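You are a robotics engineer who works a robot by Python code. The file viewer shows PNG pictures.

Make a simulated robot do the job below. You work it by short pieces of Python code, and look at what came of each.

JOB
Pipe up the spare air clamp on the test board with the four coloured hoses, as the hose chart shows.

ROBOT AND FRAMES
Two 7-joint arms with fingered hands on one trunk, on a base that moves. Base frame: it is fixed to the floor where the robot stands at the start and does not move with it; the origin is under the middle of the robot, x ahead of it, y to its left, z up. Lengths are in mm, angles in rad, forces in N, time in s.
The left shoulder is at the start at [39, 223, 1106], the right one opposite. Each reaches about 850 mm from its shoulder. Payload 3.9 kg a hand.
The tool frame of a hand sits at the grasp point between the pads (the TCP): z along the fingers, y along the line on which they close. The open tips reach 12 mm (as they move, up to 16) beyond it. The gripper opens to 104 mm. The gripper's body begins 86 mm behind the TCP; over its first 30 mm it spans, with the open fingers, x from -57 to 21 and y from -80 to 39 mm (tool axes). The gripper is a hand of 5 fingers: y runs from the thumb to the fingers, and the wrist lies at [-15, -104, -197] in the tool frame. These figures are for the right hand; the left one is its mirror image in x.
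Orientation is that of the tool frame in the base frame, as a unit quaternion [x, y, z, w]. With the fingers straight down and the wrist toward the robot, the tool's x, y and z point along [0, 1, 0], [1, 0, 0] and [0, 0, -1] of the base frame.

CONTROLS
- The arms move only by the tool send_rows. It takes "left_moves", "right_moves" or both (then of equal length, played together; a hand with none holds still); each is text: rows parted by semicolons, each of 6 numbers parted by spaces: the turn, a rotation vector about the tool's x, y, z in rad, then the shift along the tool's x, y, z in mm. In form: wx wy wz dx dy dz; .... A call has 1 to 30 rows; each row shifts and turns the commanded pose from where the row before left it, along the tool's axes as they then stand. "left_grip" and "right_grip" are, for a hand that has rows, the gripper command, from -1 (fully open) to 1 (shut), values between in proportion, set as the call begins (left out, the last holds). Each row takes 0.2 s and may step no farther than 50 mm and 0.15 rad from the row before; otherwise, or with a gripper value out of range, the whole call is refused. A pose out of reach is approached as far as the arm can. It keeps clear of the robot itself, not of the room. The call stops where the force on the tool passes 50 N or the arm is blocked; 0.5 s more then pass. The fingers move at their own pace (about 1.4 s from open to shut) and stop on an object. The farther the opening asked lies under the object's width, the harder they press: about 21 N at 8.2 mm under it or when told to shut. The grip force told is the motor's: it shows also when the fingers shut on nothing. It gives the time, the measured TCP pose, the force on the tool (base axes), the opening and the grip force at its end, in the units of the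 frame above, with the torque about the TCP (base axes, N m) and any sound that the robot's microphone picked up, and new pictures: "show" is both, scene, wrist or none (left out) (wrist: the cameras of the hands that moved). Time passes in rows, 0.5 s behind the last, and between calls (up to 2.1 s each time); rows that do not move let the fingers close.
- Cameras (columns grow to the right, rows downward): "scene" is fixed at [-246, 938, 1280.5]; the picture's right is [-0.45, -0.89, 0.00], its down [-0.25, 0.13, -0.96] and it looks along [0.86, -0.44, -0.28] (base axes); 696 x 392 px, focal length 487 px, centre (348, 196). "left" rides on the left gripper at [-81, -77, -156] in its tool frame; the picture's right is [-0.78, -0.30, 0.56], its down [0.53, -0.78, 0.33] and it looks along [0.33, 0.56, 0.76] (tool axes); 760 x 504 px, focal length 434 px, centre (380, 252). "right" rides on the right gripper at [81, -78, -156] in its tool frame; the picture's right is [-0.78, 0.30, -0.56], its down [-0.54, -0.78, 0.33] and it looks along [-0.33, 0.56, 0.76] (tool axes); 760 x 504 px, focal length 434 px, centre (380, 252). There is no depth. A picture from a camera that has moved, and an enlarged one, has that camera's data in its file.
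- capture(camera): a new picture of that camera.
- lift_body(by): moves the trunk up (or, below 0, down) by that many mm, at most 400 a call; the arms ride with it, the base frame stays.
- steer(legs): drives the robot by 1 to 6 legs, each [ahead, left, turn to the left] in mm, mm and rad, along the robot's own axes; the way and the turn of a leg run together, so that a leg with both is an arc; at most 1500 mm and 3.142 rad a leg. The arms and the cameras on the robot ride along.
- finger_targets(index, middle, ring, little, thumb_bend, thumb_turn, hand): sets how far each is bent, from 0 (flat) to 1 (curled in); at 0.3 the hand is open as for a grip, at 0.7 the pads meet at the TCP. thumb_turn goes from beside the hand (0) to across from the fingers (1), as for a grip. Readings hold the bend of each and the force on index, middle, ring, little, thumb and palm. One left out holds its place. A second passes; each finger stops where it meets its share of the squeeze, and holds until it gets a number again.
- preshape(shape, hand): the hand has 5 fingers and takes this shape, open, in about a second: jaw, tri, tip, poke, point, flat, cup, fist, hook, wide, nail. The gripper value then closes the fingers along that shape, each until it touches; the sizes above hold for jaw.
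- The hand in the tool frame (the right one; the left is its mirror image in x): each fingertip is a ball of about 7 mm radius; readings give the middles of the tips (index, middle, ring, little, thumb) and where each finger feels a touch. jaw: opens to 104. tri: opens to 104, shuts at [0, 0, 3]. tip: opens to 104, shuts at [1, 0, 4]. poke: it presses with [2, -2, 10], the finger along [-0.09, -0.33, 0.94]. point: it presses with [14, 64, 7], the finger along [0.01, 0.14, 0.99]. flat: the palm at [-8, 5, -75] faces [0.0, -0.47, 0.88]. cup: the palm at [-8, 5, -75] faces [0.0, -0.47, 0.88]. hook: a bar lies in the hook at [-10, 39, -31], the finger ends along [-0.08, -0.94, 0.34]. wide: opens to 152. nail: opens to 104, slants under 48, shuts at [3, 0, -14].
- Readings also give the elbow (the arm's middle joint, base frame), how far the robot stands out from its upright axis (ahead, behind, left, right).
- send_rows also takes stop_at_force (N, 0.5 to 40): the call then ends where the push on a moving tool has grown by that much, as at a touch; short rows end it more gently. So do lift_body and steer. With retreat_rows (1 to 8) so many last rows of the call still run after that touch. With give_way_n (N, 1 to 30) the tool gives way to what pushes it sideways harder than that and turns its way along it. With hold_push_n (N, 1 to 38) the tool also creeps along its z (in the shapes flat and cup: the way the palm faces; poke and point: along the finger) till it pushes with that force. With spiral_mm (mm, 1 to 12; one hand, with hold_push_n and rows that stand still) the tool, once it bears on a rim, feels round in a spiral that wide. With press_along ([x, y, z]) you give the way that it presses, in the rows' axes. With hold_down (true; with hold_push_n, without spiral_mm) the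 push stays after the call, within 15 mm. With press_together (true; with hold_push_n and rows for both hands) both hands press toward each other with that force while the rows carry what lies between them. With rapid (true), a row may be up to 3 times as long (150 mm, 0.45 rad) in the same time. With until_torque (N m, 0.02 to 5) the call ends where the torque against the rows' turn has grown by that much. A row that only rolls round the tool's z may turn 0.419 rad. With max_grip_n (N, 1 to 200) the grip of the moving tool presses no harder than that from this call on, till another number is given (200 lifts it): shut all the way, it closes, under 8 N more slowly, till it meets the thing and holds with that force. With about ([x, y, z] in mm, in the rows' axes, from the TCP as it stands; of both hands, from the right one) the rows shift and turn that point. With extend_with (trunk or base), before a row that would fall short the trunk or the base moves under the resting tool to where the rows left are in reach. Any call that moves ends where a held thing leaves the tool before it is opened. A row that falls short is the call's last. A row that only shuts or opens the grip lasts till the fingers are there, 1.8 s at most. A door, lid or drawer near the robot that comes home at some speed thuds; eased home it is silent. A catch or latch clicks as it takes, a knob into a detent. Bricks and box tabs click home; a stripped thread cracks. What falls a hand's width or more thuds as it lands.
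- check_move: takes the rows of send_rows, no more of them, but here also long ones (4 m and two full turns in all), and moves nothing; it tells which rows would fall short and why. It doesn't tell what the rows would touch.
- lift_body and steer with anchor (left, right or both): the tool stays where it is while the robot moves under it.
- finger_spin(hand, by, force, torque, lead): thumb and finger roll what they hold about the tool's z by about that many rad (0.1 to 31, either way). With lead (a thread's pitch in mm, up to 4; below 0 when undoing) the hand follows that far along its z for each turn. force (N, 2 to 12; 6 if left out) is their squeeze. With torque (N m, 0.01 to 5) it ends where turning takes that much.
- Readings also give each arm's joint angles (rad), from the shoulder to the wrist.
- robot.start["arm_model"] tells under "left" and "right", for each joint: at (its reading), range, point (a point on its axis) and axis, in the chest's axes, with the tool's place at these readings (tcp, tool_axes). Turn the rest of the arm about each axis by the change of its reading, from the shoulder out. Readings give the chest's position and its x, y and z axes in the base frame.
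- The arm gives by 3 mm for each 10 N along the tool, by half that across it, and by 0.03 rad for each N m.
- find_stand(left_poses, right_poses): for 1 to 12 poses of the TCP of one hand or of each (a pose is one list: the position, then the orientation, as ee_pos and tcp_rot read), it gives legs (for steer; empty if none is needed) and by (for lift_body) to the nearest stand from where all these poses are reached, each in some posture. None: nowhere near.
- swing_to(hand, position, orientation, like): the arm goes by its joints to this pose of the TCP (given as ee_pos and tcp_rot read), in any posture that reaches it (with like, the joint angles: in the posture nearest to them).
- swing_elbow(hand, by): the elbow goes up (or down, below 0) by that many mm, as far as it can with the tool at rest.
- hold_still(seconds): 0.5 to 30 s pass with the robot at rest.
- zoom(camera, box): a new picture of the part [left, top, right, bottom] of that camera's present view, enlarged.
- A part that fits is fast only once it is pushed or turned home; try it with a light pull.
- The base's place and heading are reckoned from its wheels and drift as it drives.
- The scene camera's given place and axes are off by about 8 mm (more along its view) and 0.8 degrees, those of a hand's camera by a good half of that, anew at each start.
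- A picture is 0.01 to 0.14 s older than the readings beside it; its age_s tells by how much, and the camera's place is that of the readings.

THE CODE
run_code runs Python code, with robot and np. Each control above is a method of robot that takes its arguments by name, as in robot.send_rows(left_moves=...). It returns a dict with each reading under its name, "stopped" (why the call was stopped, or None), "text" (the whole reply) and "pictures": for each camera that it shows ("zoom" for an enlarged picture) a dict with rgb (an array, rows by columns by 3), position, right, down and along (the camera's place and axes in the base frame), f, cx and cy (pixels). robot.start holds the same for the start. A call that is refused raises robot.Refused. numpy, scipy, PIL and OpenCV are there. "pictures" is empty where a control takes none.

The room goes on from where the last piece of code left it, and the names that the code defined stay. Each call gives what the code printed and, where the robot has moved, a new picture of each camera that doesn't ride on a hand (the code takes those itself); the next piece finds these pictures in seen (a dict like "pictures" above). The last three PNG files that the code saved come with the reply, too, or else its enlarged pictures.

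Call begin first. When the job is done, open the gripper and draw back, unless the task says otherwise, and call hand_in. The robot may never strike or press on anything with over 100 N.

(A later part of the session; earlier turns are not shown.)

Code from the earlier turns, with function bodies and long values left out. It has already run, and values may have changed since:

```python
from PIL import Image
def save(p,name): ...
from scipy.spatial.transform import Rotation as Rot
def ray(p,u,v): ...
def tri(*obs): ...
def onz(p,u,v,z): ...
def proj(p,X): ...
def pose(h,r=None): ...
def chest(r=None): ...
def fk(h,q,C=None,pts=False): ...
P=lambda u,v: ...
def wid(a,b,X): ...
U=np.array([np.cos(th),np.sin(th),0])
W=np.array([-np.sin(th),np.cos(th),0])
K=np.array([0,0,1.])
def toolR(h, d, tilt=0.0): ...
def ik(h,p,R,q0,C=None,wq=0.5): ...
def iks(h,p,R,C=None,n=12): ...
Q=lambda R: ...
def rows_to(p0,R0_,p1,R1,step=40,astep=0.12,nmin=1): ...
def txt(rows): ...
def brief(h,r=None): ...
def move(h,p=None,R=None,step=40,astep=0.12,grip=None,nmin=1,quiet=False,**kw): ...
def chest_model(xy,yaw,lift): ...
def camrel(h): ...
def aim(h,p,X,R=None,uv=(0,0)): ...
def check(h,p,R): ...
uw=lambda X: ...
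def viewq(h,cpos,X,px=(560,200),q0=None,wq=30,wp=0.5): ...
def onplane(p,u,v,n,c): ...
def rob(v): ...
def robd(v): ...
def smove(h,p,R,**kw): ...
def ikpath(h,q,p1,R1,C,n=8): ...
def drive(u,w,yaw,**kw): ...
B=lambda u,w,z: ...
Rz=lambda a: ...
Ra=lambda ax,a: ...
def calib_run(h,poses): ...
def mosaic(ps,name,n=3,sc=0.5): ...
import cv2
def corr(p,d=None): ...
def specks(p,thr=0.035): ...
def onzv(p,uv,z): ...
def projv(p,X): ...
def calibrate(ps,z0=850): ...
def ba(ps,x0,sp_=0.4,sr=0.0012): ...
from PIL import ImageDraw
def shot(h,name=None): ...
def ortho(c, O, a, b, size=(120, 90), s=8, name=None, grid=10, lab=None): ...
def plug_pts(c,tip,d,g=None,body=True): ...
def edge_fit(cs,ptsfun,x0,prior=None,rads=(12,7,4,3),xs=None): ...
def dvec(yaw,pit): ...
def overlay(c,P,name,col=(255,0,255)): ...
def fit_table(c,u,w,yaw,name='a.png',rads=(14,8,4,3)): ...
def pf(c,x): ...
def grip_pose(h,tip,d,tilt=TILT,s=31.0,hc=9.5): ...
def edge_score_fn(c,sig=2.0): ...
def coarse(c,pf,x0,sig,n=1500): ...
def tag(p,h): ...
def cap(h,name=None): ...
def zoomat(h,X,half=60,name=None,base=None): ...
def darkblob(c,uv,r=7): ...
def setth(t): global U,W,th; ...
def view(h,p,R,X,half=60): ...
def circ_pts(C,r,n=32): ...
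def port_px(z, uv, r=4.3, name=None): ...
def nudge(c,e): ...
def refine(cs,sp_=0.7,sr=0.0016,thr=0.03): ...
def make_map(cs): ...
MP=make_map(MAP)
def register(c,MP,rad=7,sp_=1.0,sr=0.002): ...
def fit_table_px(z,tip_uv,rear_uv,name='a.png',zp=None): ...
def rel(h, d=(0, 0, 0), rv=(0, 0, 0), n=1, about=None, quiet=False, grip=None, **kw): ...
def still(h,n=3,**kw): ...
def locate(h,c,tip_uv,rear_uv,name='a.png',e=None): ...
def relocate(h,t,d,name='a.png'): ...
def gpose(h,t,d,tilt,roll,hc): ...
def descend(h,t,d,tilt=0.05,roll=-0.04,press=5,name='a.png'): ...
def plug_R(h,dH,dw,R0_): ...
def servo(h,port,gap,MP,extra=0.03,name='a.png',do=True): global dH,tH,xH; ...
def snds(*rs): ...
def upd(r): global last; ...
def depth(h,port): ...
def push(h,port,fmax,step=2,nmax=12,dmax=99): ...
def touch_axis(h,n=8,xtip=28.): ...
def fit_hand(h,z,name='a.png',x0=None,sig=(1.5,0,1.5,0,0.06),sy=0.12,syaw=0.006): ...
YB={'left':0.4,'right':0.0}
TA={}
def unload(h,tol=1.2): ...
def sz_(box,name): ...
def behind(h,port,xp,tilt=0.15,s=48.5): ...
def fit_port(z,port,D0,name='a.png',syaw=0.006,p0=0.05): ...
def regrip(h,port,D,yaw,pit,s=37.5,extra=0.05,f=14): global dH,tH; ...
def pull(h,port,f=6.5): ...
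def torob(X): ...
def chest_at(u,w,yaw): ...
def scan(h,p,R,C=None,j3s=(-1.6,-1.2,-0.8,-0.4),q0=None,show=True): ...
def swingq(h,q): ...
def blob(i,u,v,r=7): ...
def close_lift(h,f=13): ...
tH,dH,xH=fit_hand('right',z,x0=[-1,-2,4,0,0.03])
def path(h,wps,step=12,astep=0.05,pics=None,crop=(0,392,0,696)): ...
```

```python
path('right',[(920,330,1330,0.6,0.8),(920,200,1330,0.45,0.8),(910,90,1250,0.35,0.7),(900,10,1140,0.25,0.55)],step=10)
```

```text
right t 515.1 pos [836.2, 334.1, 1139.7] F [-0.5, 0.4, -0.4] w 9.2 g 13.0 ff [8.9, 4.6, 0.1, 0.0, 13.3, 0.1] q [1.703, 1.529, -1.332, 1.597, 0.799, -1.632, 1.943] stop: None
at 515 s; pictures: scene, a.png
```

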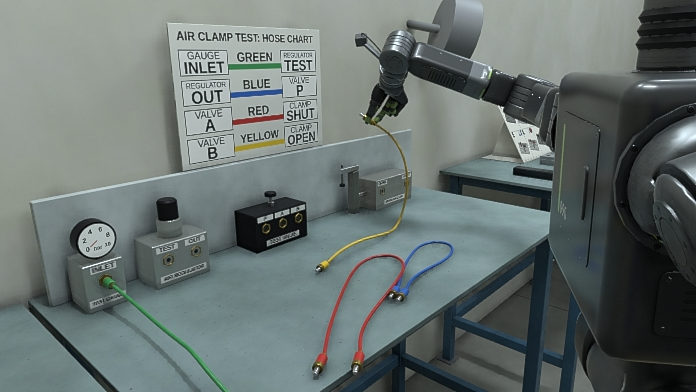

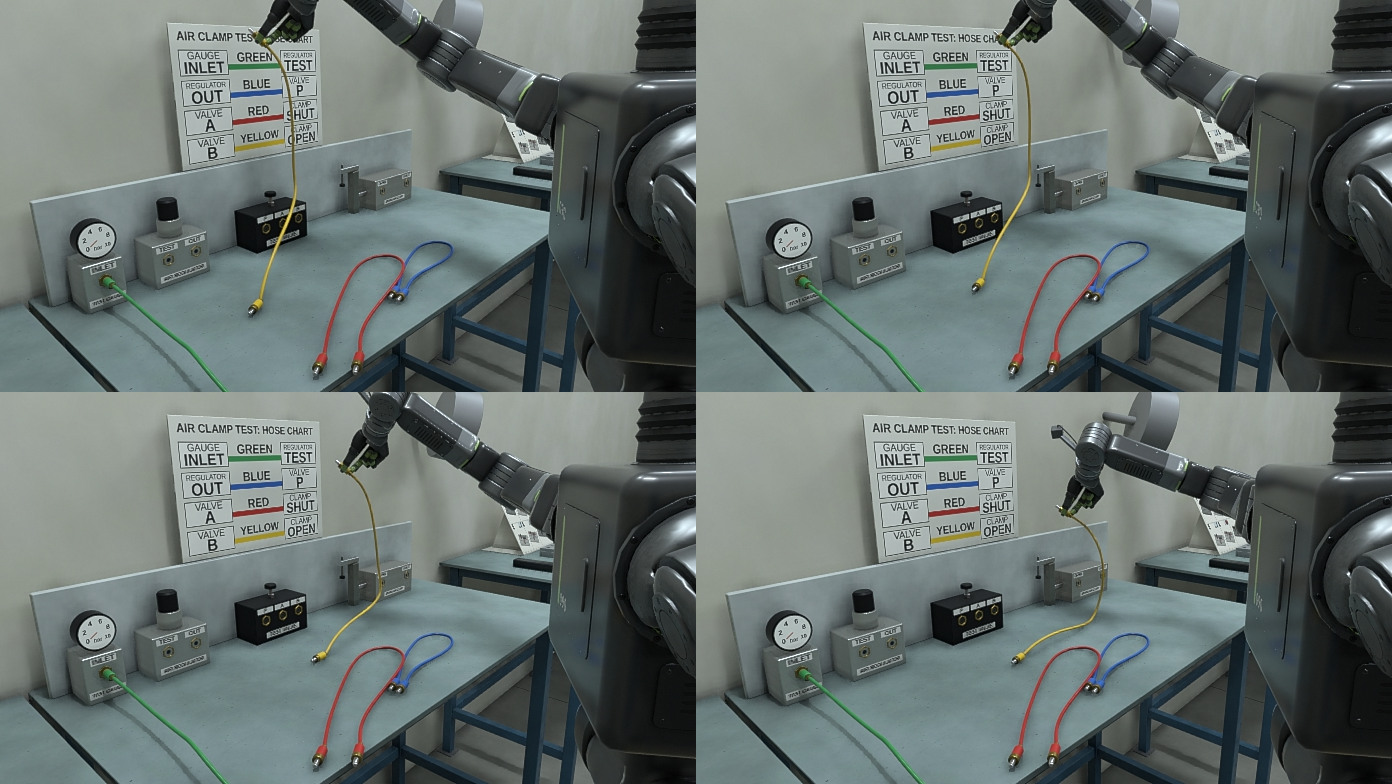

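```python
drive(200,270,0.55)
print(uw(pose('right')[0]))
path('right',[(885,-130,1050,0.15,0.45),(870,-130,960,0.05,0.35)],step=8)
upd(robot.hold_still(seconds=0.6));c=shot('right','b.png')
```

```text
base [206. 275.   0.] 0.556 None [434.0, 365.0, 500.0, 728.0]
[ 914.672  -88.202 1138.1  ]
right t 523.5 pos [860.6, 187.6, 958.8] F [0.2, 0.1, -0.1] w 8.6 g 12.8 ff [8.1, 5.0, 0.1, 0.0, 12.7, 0.0] q [1.4, 1.573, -1.531, 1.599, 0.846, -1.524, 2.3] stop: None
at 524 s; pictures: scene, a.png, b.png
```

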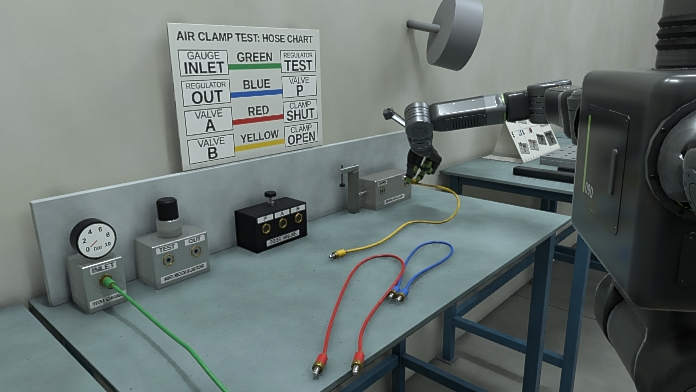

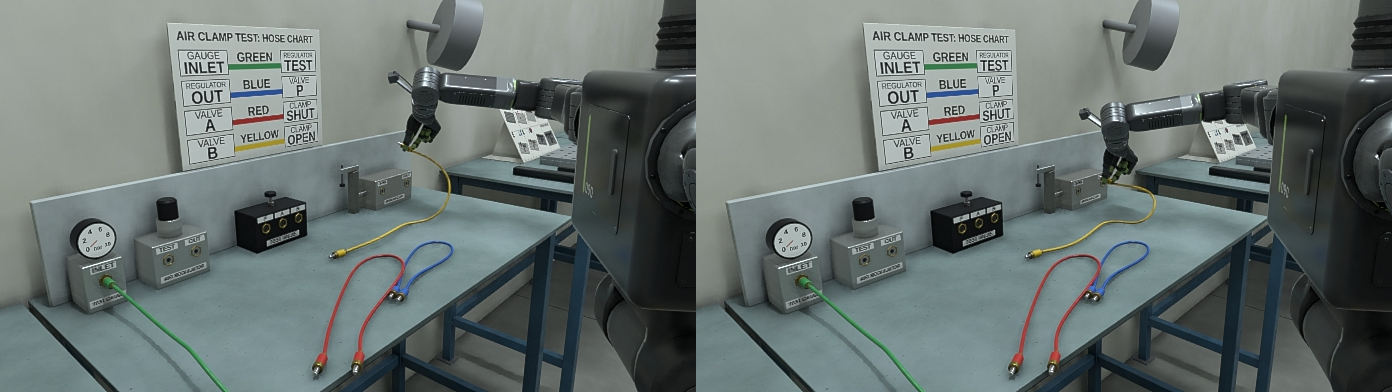

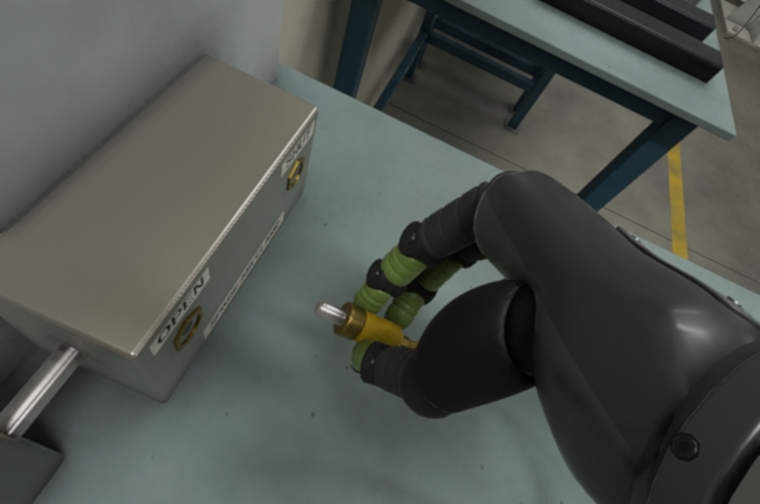

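```python
Xo=onz(c,188,329,915);print(uw(Xo))
V=[view('right',B(850,-125,935),toolR('right',dvec(0.15,0),0.55),Xo,45),
   view('right',B(860,-150,930),toolR('right',dvec(0.6,0),0.45),Xo,45)]
mosaic([v[0] for v in V],'a.png',n=2,sc=0.8);mosaic([v[1] for v in V],'b.png',n=2,sc=1);c0=c
```

```text
[ 956.332 -103.601  915.   ]
at 529 s; pictures: scene, a.png, b.png
```

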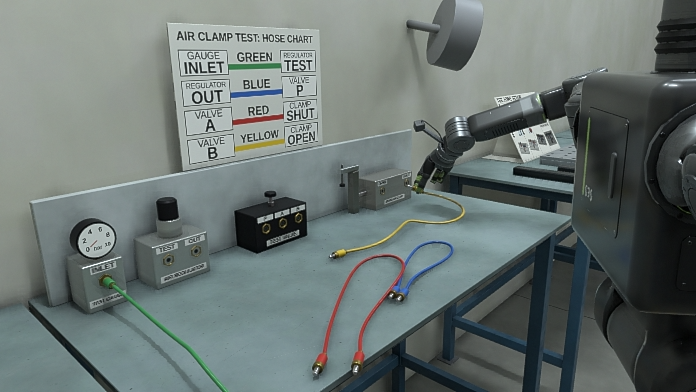

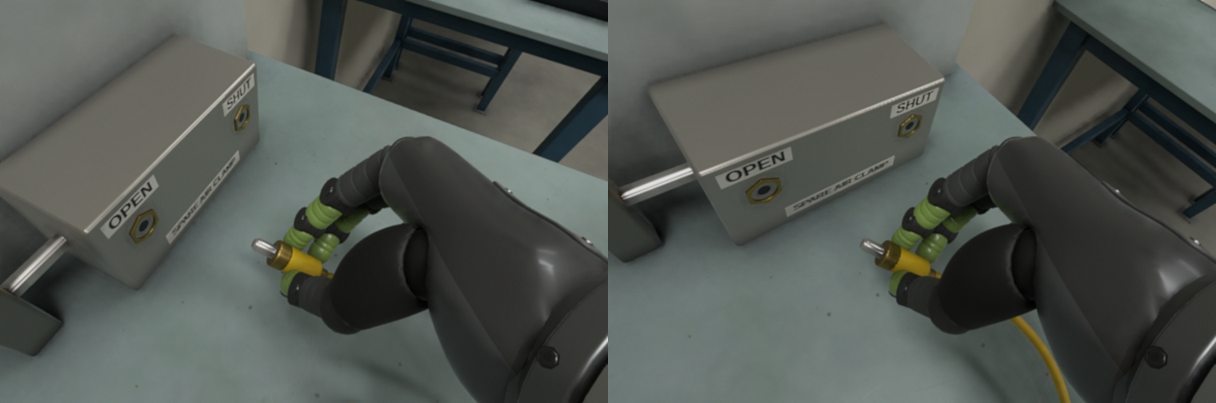

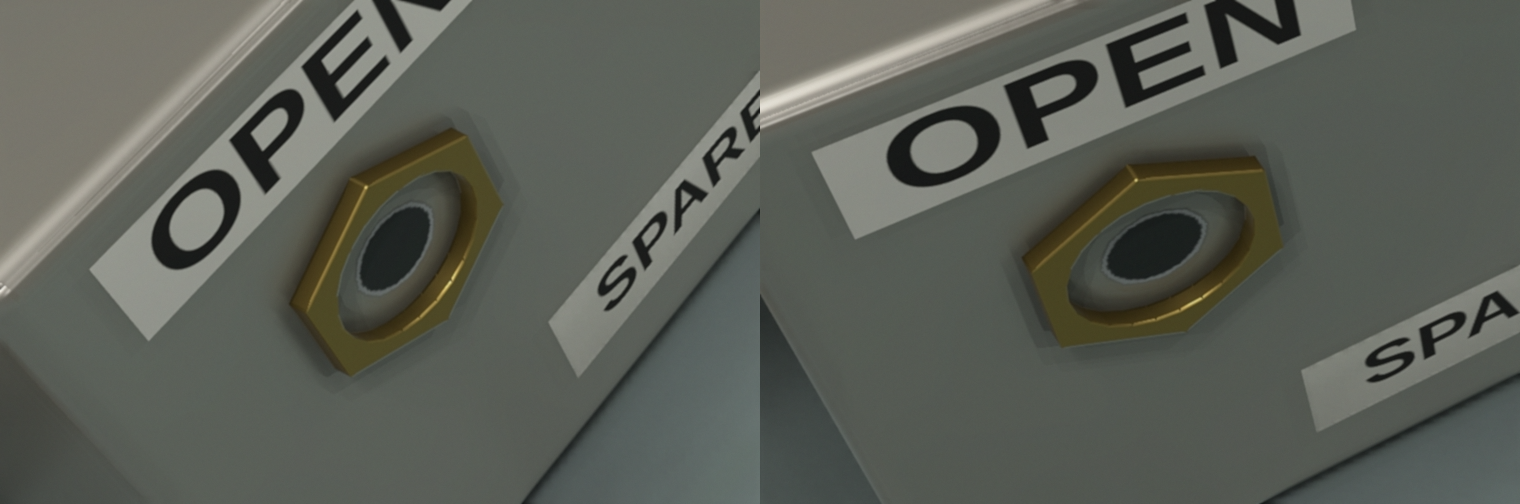

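```python
def port_from(V,uvs,others=()):
    global MP
    cs=[v[0] for v in V]+list(others);E=refine(cs,thr=0.025)
    MP=make_map([nudge(c,e) for c,e in zip(cs,E)])
    Zs=[nudge(v[1],e) for v,e in zip(V,E)];px=[port_px(z,uv) for z,uv in zip(Zs,uvs)]
    X=np.mean([onz(z,*q,914.9) for z,q in zip(Zs,px)],0)
    if len(V)>1: T,e=tri(*[(z,*q) for z,q in zip(Zs,px)]);print('tri',uw(T),e)
    print('port',uw(X));return X,[nudge(c,e) for c,e in zip(cs,E)]
OPEN,cs=port_from(V,[(395,248),(394,246)],[c0])
print('SHUT',uw(onz(cs[1],*darkblob(cs[1],((909-608)/.8,126/.8),4),914.9)))
R=plug_R('right',dH,dvec(0,0.05),toolR('right',U,0.05))
smove('right',OPEN-U*30-R@tH,R,step=8,astep=0.05)
TA['right']=touch_axis('right',n=8,xtip=30)
YB['right']=-0.5
servo('right',OPEN,24,MP,extra=0.04);servo('right',OPEN,24,MP,extra=0.04)
```

```text
matches [(1, 0, 7), (2, 0, 9), (2, 1, 5)] med 0.06
port [ 956.441 -104.61   914.834] r 4.31 med 0.23
port [ 956.454 -104.599  914.836] r 4.32 med 0.22
tri [ 956.392 -104.586  914.917] [0.0, 0.0]
port [ 956.404 -104.59   914.9  ]
SHUT [ 956.599 -223.605  914.9  ]
right t 532.9 pos [874.4, 219.2, 918.4] F [0.1, 0.6, -0.2] w 9.0 g 13.5 ff [8.1, 5.4, 0.1, 0.0, 13.1, 0.1] q [1.395, 1.21, -1.529, 1.038, 1.019, -1.712, 2.1] stop: None
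touch [[8.6, 4.7, 4.0], [-9.2, 6.9, 3.6], [0.6, -8.8, 3.0]] y -1.59 yaw -0.149 pen -0.29 z 3.5
register failed
in hand [ 1.047 -2.169  4.105 -0.145 -0.119] score 0.54 med 0.24 tip [31.506 -6.612  0.43 ]
tip [ 927.625 -103.935  919.042] dir [0.99  0.013 0.143] err [ 4.779 -0.655 -4.142] rv [ 0.001  0.103 -0.013] [[9.1, 5.7, 3.5], [-9.1, 6.9, 3.0], None, None, [1.2, -8.8, 3.1]]
right t 539.5 pos [ 901.4 -105.9  917.5] F [ 0.1 -0.1  0.1] w 8.6 ff [7.2, 5.7, 0.1, 0.0, 12.5] 
register failed
in hand [ 0.11  -2.075  4.661 -0.145 -0.077] score 0.54 med 0.16 tip [30.697 -6.526  2.283]
tip [ 930.818 -103.397  912.287] dir [ 1.     0.005 -0.003] err [ 1.585 -1.193  2.613] rv [ 0.    -0.043 -0.005] [[7.9, 5.7, 3.9], [-9.4, 6.6, 3.8], None, None, [-1.0, -8.8, 2.6]]
right t 541.2 pos [ 900.7 -106.5  918.2] F [ 0.4 -0.  -0.3] w 8.6 ff [7.0, 5.6, 0.0, 0.1, 12.4]
at 541 s; pictures: scene, a.png
```

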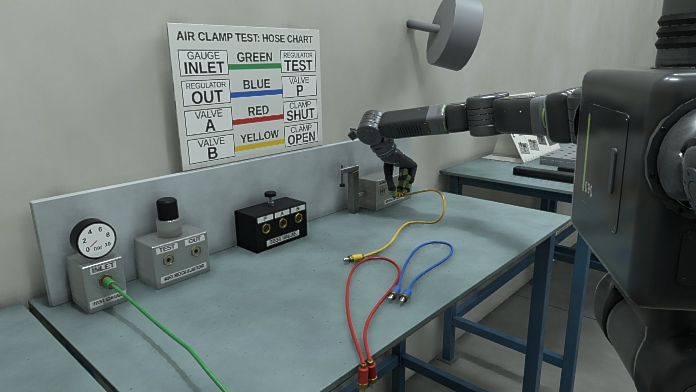

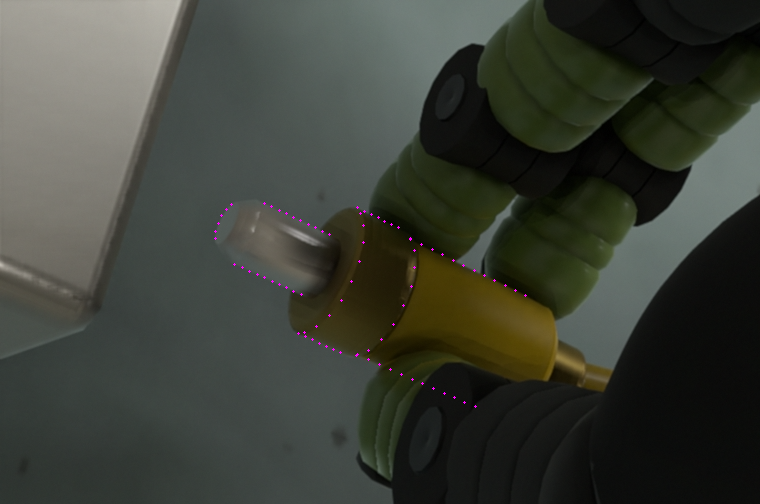

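```python
a_=sz_([290,225,490,392],'a.png');print(robot.capture(camera='scene')['text'])
```

```text
taken
at 541 s; pictures: a.png
```

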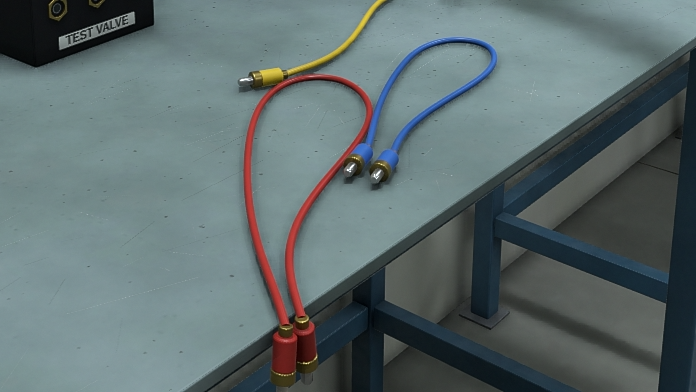

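```python
z1=sz_([330,330,430,392],'a.png');upd(robot.hold_still(seconds=1.5));z2=sz_([330,330,430,392],'b.png')
def shift(a,b,box):
    x0,y0,x1,y1=box;f=lambda p:(p['rgb'][y0:y1,x0:x1,0].astype('f4')-p['rgb'][y0:y1,x0:x1,1].astype('f4'))
    return cv2.phaseCorrelate(f(a),f(b))
print(shift(z1,z2,(150,100,450,392)))
```

```text
((0.011794482443349352, 0.006637085462330106), 1.0772727294921876)
at 543 s; pictures: scene, a.png, b.png
```

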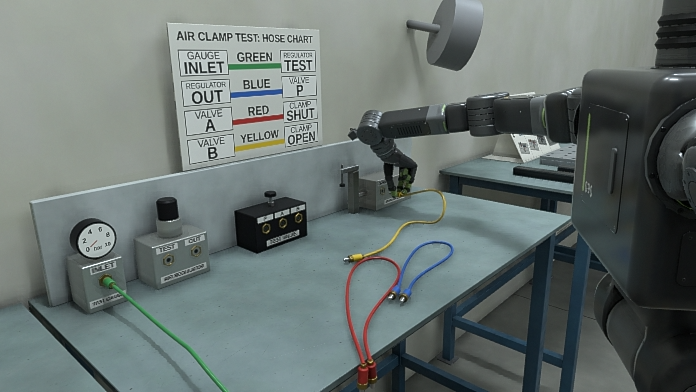

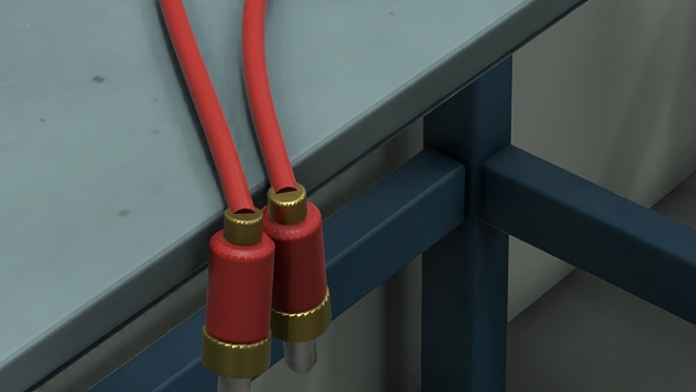

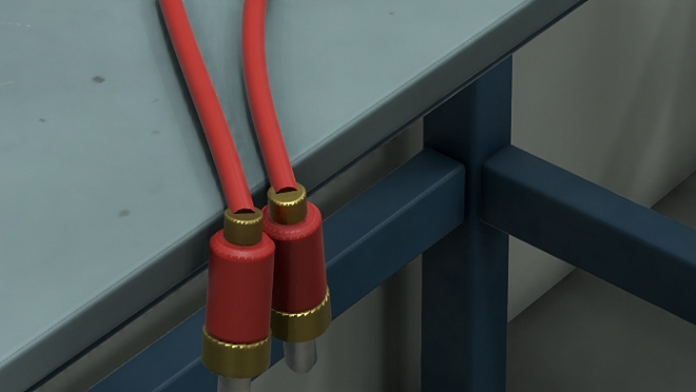

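```python
def sview(px,half=33,name='a.png'):
    hw=half*696/392;z=robot.zoom(camera='scene',box=[int(px[0]-hw),int(px[1]-half),int(px[0]+hw),int(px[1]+half)])['pictures']['zoom']
    if name: Image.fromarray(z['rgb'][96:296,198:498]).resize((1200,800),Image.BICUBIC).save(name)
    return z
zs=sview((388,190))
c=shot('right');z=zoomat('right',pose('right')[0]+U*12,65,None,c)
Image.fromarray((255*(z['rgb']/255.)**0.55).astype('u1')).save('b.png')
```

```text
at 543 s; pictures: a.png, b.png
```

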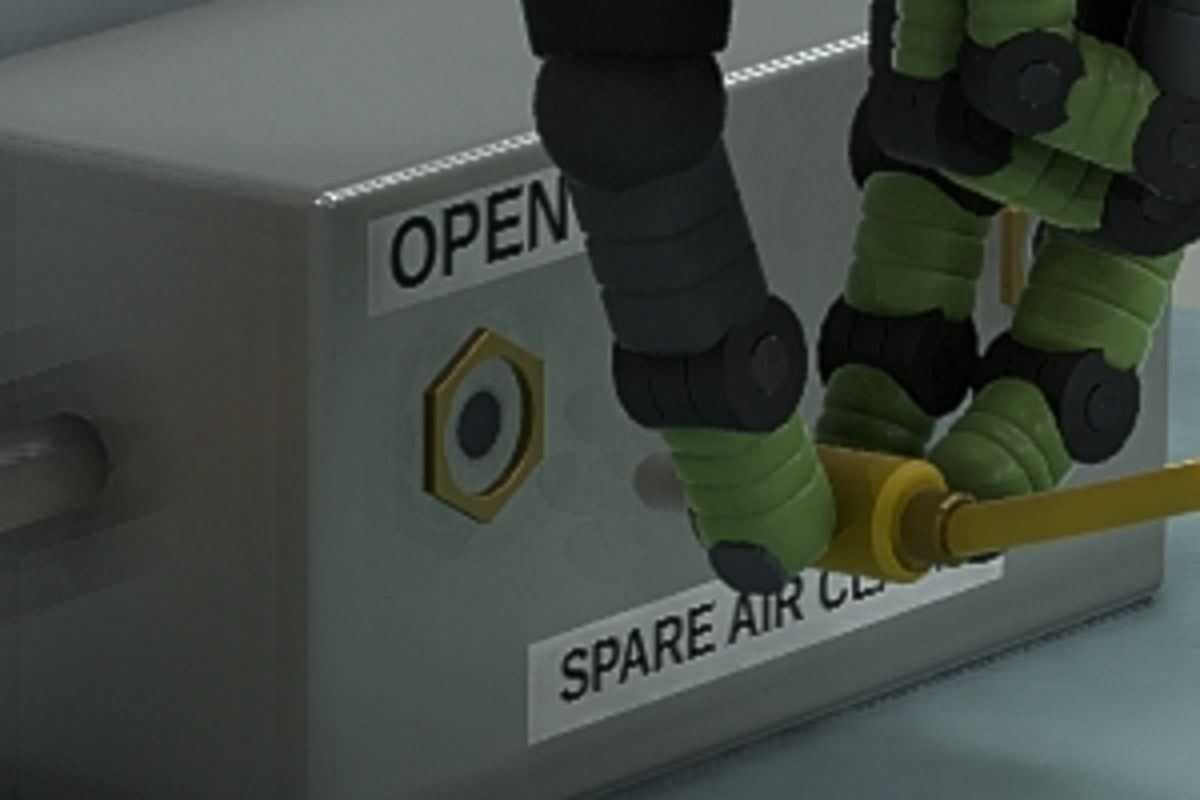

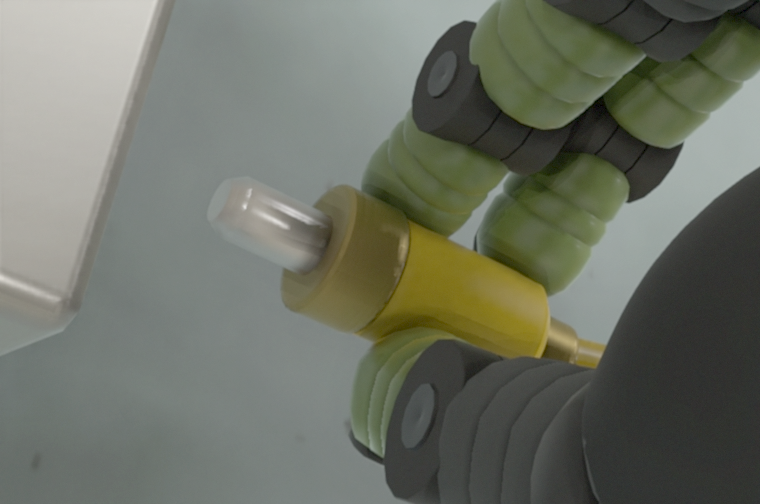

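```python
Us=np.array([np.cos(.36),np.sin(.36),0]);Ws=np.array([-np.sin(.36),np.cos(.36),0])
def side(zs,port,ppx,pts,dw=0):
    cv=lambda q:(198+q[0]/4,96+q[1]/4)
    o,d=ray(zs,*cv(ppx));X=o+d*np.linalg.norm(port-o);out=[]
    for q in pts:
        Y=onplane(zs,*cv(q),Ws,X@Ws+dw);out.append([(Y-X)@Us,(Y-X)[2]])
    print('side (du,dz)',np.round(out,1).tolist());return np.array(out)
side(zs,OPEN,(480,425),[(643,480),(962,528)])
def bright(z):
    o=dict(z);o['rgb']=(255*(z['rgb']/255.)**0.55).astype('u1');return o
zb=bright(z)
for kw in (dict(),dict(sy=3,syaw=0.2)):
    t,d,x=fit_hand('right',zb,x0=xH,**kw);print(uw(z['tp']+z['tR']@t-OPEN),uw(z['tR']@d))
```

```text
side (du,dz) [[-25.1, -2.2], [-72.4, 0.9]]
in hand [ 0.019 -2.067  4.634 -0.143 -0.07 ] score 0.57 med 0.22 tip [30.627 -6.471  2.461]
[-23.475  -1.166   0.165] [ 0.999 -0.008  0.031]
in hand [-0.347 -2.243  4.256 -0.122 -0.031] score 0.58 med 0.14 tip [30.406 -6.028  3.307]
[-23.794  -1.57   -0.67 ] [ 1.    -0.028 -0.008]
at 543 s; pictures: a.png
```

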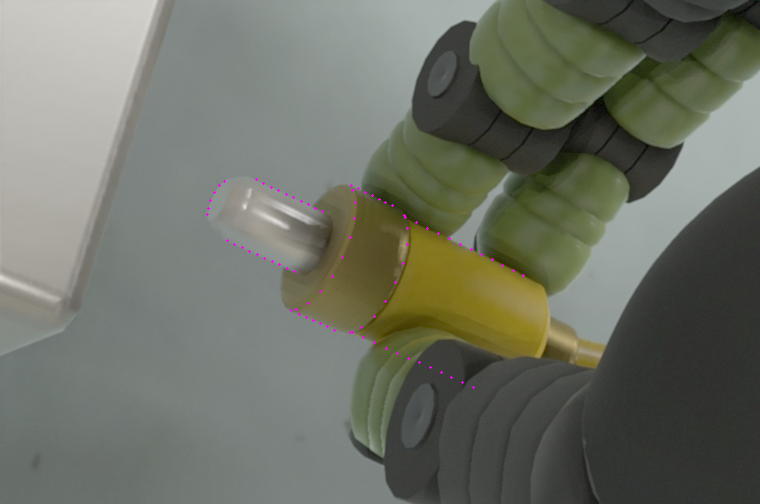

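```python
def two(z,zs,port,ppx,tip_px,fer_px,t,d):
    # hand-camera rays through the fitted tip and ferrule, cut by the scene's side view
    cv=lambda q:(198+q[0]/4,96+q[1]/4)
    o,dd=ray(zs,*cv(ppx));X=o+dd*np.linalg.norm(port-o);M=np.column_stack([U,W,K])@np.column_stack([Us,Ws,K]).T;out=[]
    T=z['tp']+z['tR']@t;D=z['tR']@d
    for q,Pn in ((tip_px,T),(fer_px,T-D*46.6)):
        o1,d1=ray(zs,*cv(q));o1=port+M@(o1-X);d1=M@d1;n=np.cross(d1,U);n/=np.linalg.norm(n)
        o2=z['position'];d2=Pn-o2;out.append(o2+d2*((o1-o2)@n)/(d2@n))
    D2=(out[0]-out[1]);D2/=np.linalg.norm(D2)
    t2=z['tR'].T@(out[0]-z['tp']);d2=z['tR'].T@D2
    print('two-view tip',uw(out[0]-port),'dir',uw(D2),'tool',t2,d2);return t2,d2
def correct(h,z,port,gap,extra=0.035):
    tip=z['tp']+z['tR']@tH;err=port-U*gap-tip
    Rn=plug_R(h,dH,dvec(0,extra),z['tR']);rv=Rot.from_matrix(Rn@z['tR'].T).as_rotvec();print('err',uw(err),'rv',uw(rv))
    rel(h,err,rv,n=max(3,int(np.linalg.norm(err)/3),int(np.linalg.norm(rv)/0.03)),about=tH)
def look2(h,spx,x0=None):
    global zs,z,tF,dF,xH
    upd(robot.hold_still(seconds=0.7));zs=sview(spx,name='b.png')
    c=shot(h);e=register(bright(c),MP);z=nudge(zoomat(h,pose(h)[0]+U*12,65,None,c),e)
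    tF,dF,xH=fit_hand(h,bright(z),x0=xH if x0 is None else x0,sy=0.5,syaw=0.03)
tH,dH=two(z,zs,OPEN,(480,425),(641,481),(958,528),t,d)
correct('right',z,OPEN,22)
TA['right']=(-1.6,-0.09)
look2('right',(388,190),x0=[0,-2,4,0,0.03])
```

```text
two-view tip [-24.977  -2.715  -3.342] dir [ 0.993 -0.066 -0.094] tool [29.512 -4.731  6.023] [ 0.995 -0.085  0.055]
err [2.977 2.715 3.342] rv [-0.002 -0.129  0.066]
right t 543.8 pos [ 904.2 -106.3  919. ] F [ 0.  -0.2 -0.5] w 8.6 ff [7.1, 5.7, 0.0, 0.0, 12.4] 
register failed
in hand [-0.988 -1.817  4.948 -0.116 -0.003] score 0.57 med 0.21 tip [29.803 -5.406  4.844]
at 544 s; pictures: scene, b.png, a.png
```

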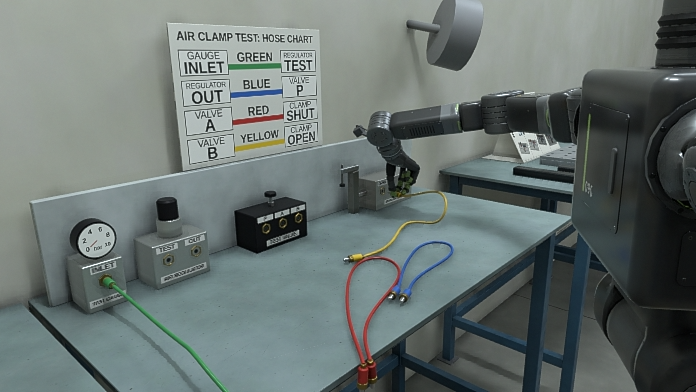

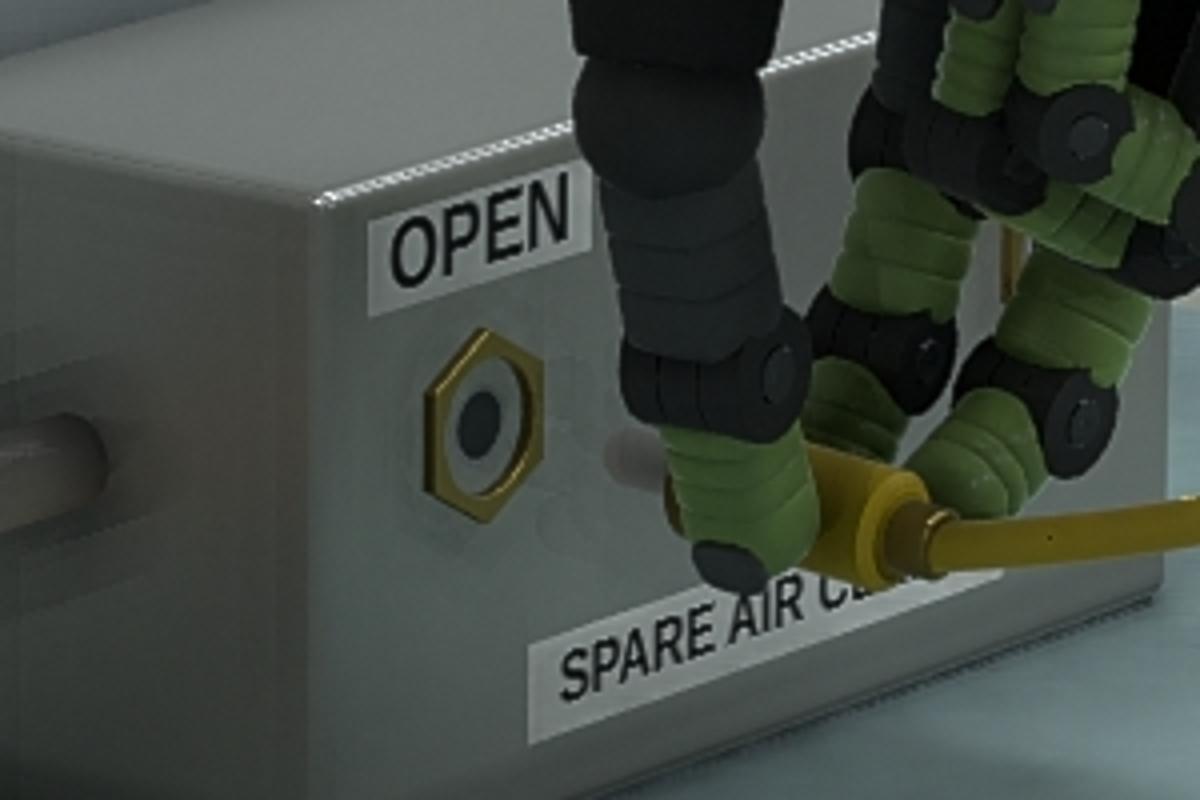

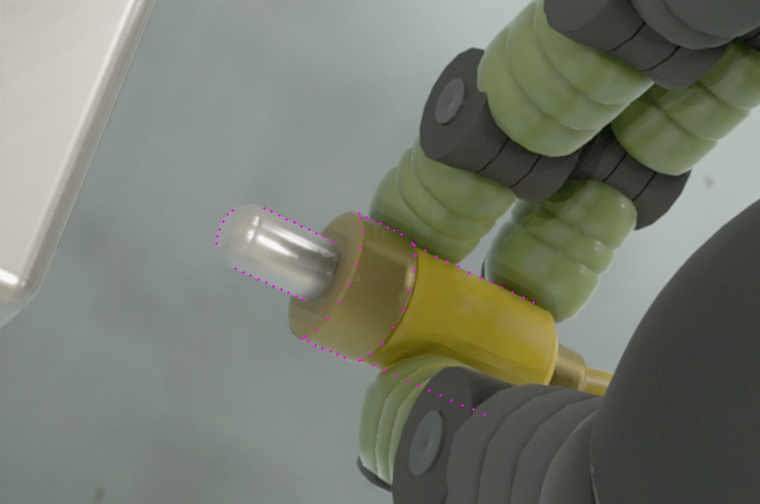

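```python
tH,dH=two(z,zs,OPEN,(480,425),(610,453),(938,545),tF,dF)
correct('right',z,OPEN,3,extra=0.025)
push('right',OPEN,8.5,nmax=9)
zs=sview((388,190),name='b.png')
```

```text
two-view tip [-22.491   2.279   1.023] dir [0.999 0.012 0.05 ] tool [29.947 -5.614  4.409] [ 0.994 -0.096  0.042]
err [19.491 -2.279 -1.023] rv [ 0.     0.025 -0.012]
right t 546.3 pos [ 924.3 -108.8  918.6] F [ 0.1 -0.3 -1.4] w 8.6 ff [7.1, 5.7, 0.1, 0.0, 12.4] 
  depth 0.3 F [ 0.2 -0.3 -0.1] ff [7.3, 5.9, 0.1, 0.1, 12.8, 0.1] T [-0.05, 0.03, -0.03] [] 
  depth 1.4 F [-2.9  0.  -0.1] ff [7.5, 6.1, 0.0, 0.0, 12.7, 0.0] T [-0.03, 0.04, 0.02] [] 
  depth 1.8 F [-5.6 -0.2 -0.1] ff [7.9, 5.8, 0.0, 0.1, 12.7, 0.0] T [-0.01, 0.02, -0.02] [] 
  depth 2.3 F [-8.  -0.4  0.1] ff [8.4, 5.9, 0.0, 0.0, 12.8, 0.0] T [-0.02, 0.07, -0.02] [] 
  depth 6.4 F [-5.6  0.6  0.1] ff [6.5, 3.9, 0.0, 0.0, 10.8, 0.0] T [-0.02, 0.0, 0.01] [] 
  depth 7.3 F [-5.6  0.3  0.1] ff [6.3, 4.4, 0.0, 0.0, 11.0, 0.0] T [-0.02, 0.04, -0.04] [] 
  depth 10.1 F [-5.6 -0.1 -0.5] ff [5.7, 4.0, 0.0, 0.0, 10.7, 0.0] T [-0.01, 0.03, 0.02] [] 
  NEW stopped in row 2 (right hand) the held thing left the tool; the commanded pose is now the measured one
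  depth 15.6 F [-0.8  0.4 -0.1] ff [0.1, 0.1, 0.1, 0.0, 0.1, 0.0] T [0.0, -0.01, -0.03] [] 
  depth 16.2 F [-1.   0.1 -0. ] ff [0.3, 0.1, 0.0, 0.0, 0.0, 0.1] T [0.03, 0.01, -0.03] []
at 562 s; pictures: scene, b.png
```

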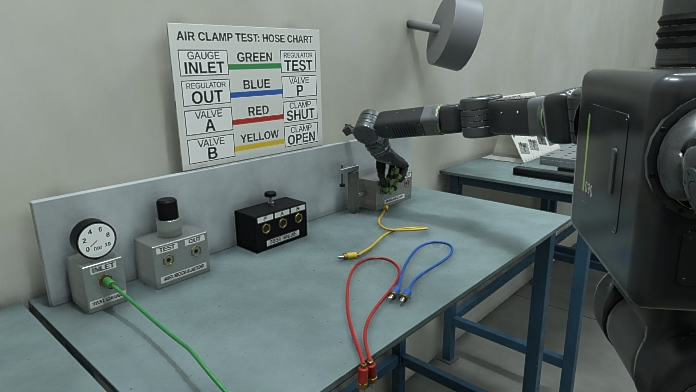

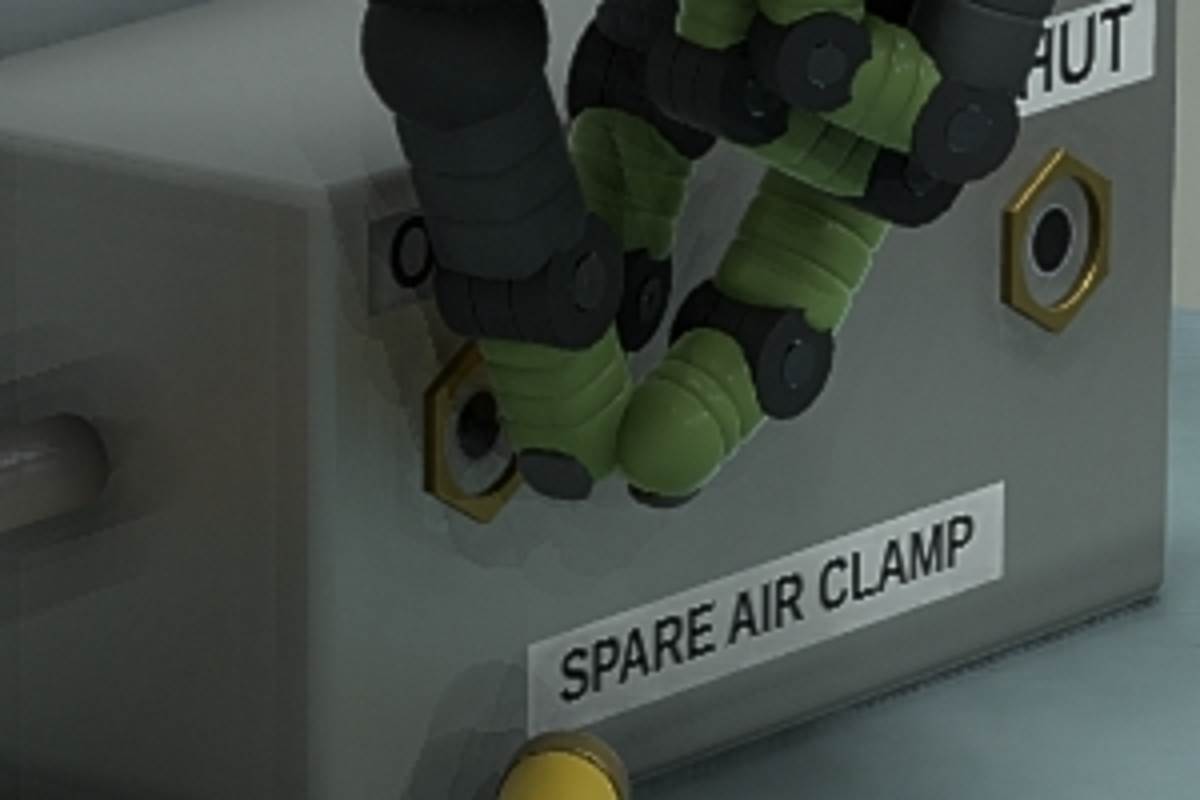

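```python
rel('right',-U*50+K*30,n=4)
still('right',3,grip=0.1)
smove('right',B(800,60,1020),toolR('right',dvec(0.9,0),0.2),step=30,astep=0.1);upd(robot.hold_still(seconds=0.5));c1=shot('right','a.png')
smove('right',B(700,300,1020),toolR('right',dvec(1.6,0),0.2),step=30,astep=0.1);upd(robot.hold_still(seconds=0.5));c2=shot('right','b.png')
```

```text
right t 563.4 pos [ 892.8 -108.7  950. ] F [ 0.1 -0.4 -0.4] w 0.0 ff [0.0, 0.0, 0.0, 0.1, 0.1] 
right t 564.9 pos [ 892.9 -108.8  950.1] Fm [ 0.3 -0.1  0. ] w 47.3 ff [0.0, 0.0, 0.1, 0.1, 0.1] None 
right t 567.8 pos [725.6, 342.4, 1020.3] F [0.5, -0.6, 1.2] w 47.3 g 0.0 ff [0.0, 0.0, 0.0, 0.0, 0.0, 0.0] q [1.431, 1.557, -1.339, 2.098, 0.927, -1.576, 1.808] stop: None
right t 571.1 pos [545.6, 531.6, 1019.2] F [-0.2, -0.3, 0.3] w 47.3 g 0.0 ff [0.0, 0.1, 0.0, 0.1, 0.1, 0.0] q [1.522, 1.082, -1.421, 2.264, 0.937, -1.567, 1.747] stop: None
at 572 s; pictures: scene, a.png, b.png
```

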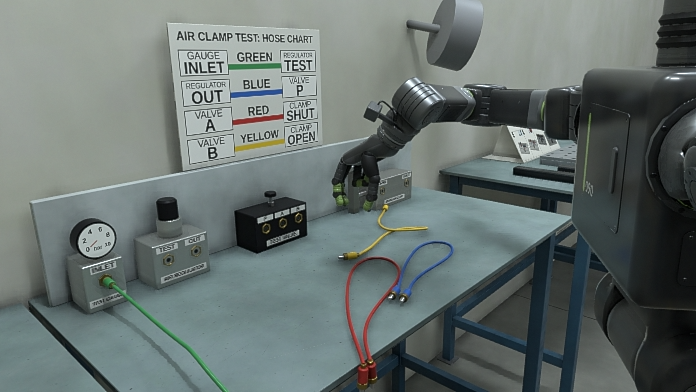

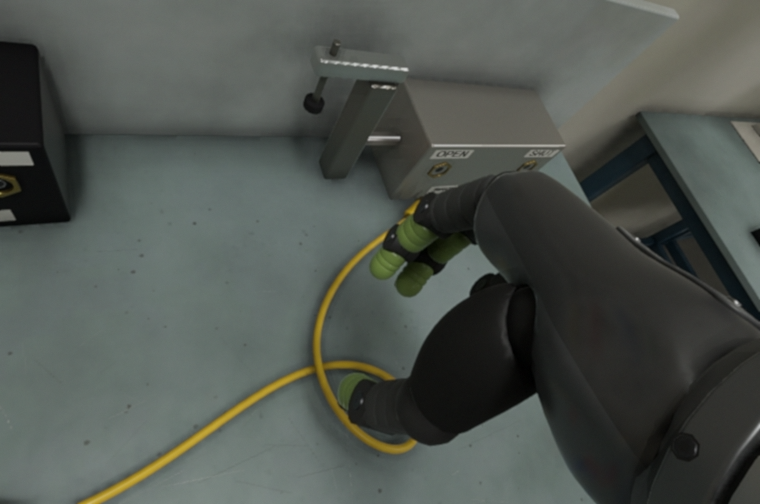

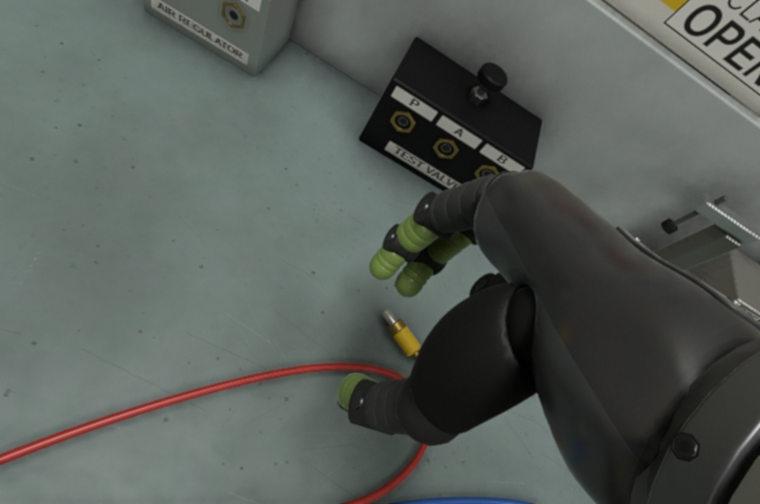

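```python
smove('right',B(640,330,1010),toolR('right',dvec(2.3,0),0.1),step=30,astep=0.1);upd(robot.hold_still(seconds=0.5));c3=shot('right','a.png')
smove('right',B(560,400,980),toolR('right',dvec(2.3,0),0.1),step=30,astep=0.1);upd(robot.hold_still(seconds=0.5));c4=shot('right','b.png')
def topmap(cs,O,size,s=2,name='c.png',z=None):
    acc=None
    hand=np.zeros((504,760),'u1');cv2.fillPoly(hand,[np.array([(335,420),(335,350),(360,230),(480,160),(560,160),(760,320),(760,504),(540,504),(520,420),(440,455)])],1)
    for c in cs:
        m=hand if c['h']=='right' else hand[:,::-1]
        o=dict(c);o['rgb']=np.where(m[...,None]>0,0,np.maximum(c['rgb'],1)).astype('u1')
        a=np.array(ortho(o,O,-W,U,size,s,grid=0));v=cv2.erode((a.min(2)>0).astype('u1'),np.ones((5,5)))>0
        acc=a*v[...,None] if acc is None else np.where(v[...,None],a,acc)
    im=Image.fromarray(acc.astype('u1'));d=ImageDraw.Draw(im);u0,w0=O@U,O@W
    for w in range(int(np.ceil((w0-size[0]/2)/50))*50,int(w0+size[0]/2),50):
        x=(w0-w+size[0]/2)*s;d.text((x+2,2),str(w),fill=(255,255,0))
        for u in range(int(np.ceil((u0-size[1]/2)/50))*50,int(u0+size[1]/2),50):
            y=(u0-u+size[1]/2)*s;d.line([x-3,y,x+3,y],fill=(255,255,255));d.line([x,y-3,x,y+3],fill=(255,255,255));d.text((2,y),str(u),fill=(255,255,0))
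    im.save(name)
topmap([c1,c2,c3,c4],B(710,230,863),(760,520),s=1.8)
```

```text
right t 573.7 pos [481.5, 535.6, 1009.0] F [0.1, -0.5, 0.5] w 47.3 g 0.0 ff [0.0, 0.0, 0.0, 0.0, 0.0, 0.0] q [1.492, 1.121, -1.407, 2.323, 1.065, -1.248, 1.124] stop: None
right t 575.7 pos [380.1, 572.3, 979.8] F [0.1, 0.7, 0.6] w 47.3 g 0.0 ff [0.0, 0.1, 0.1, 0.0, 0.0, 0.0] q [1.463, 0.764, -1.503, 2.381, 0.855, -1.452, 1.492] stop: None
at 576 s; pictures: scene, a.png, b.png, c.png
```

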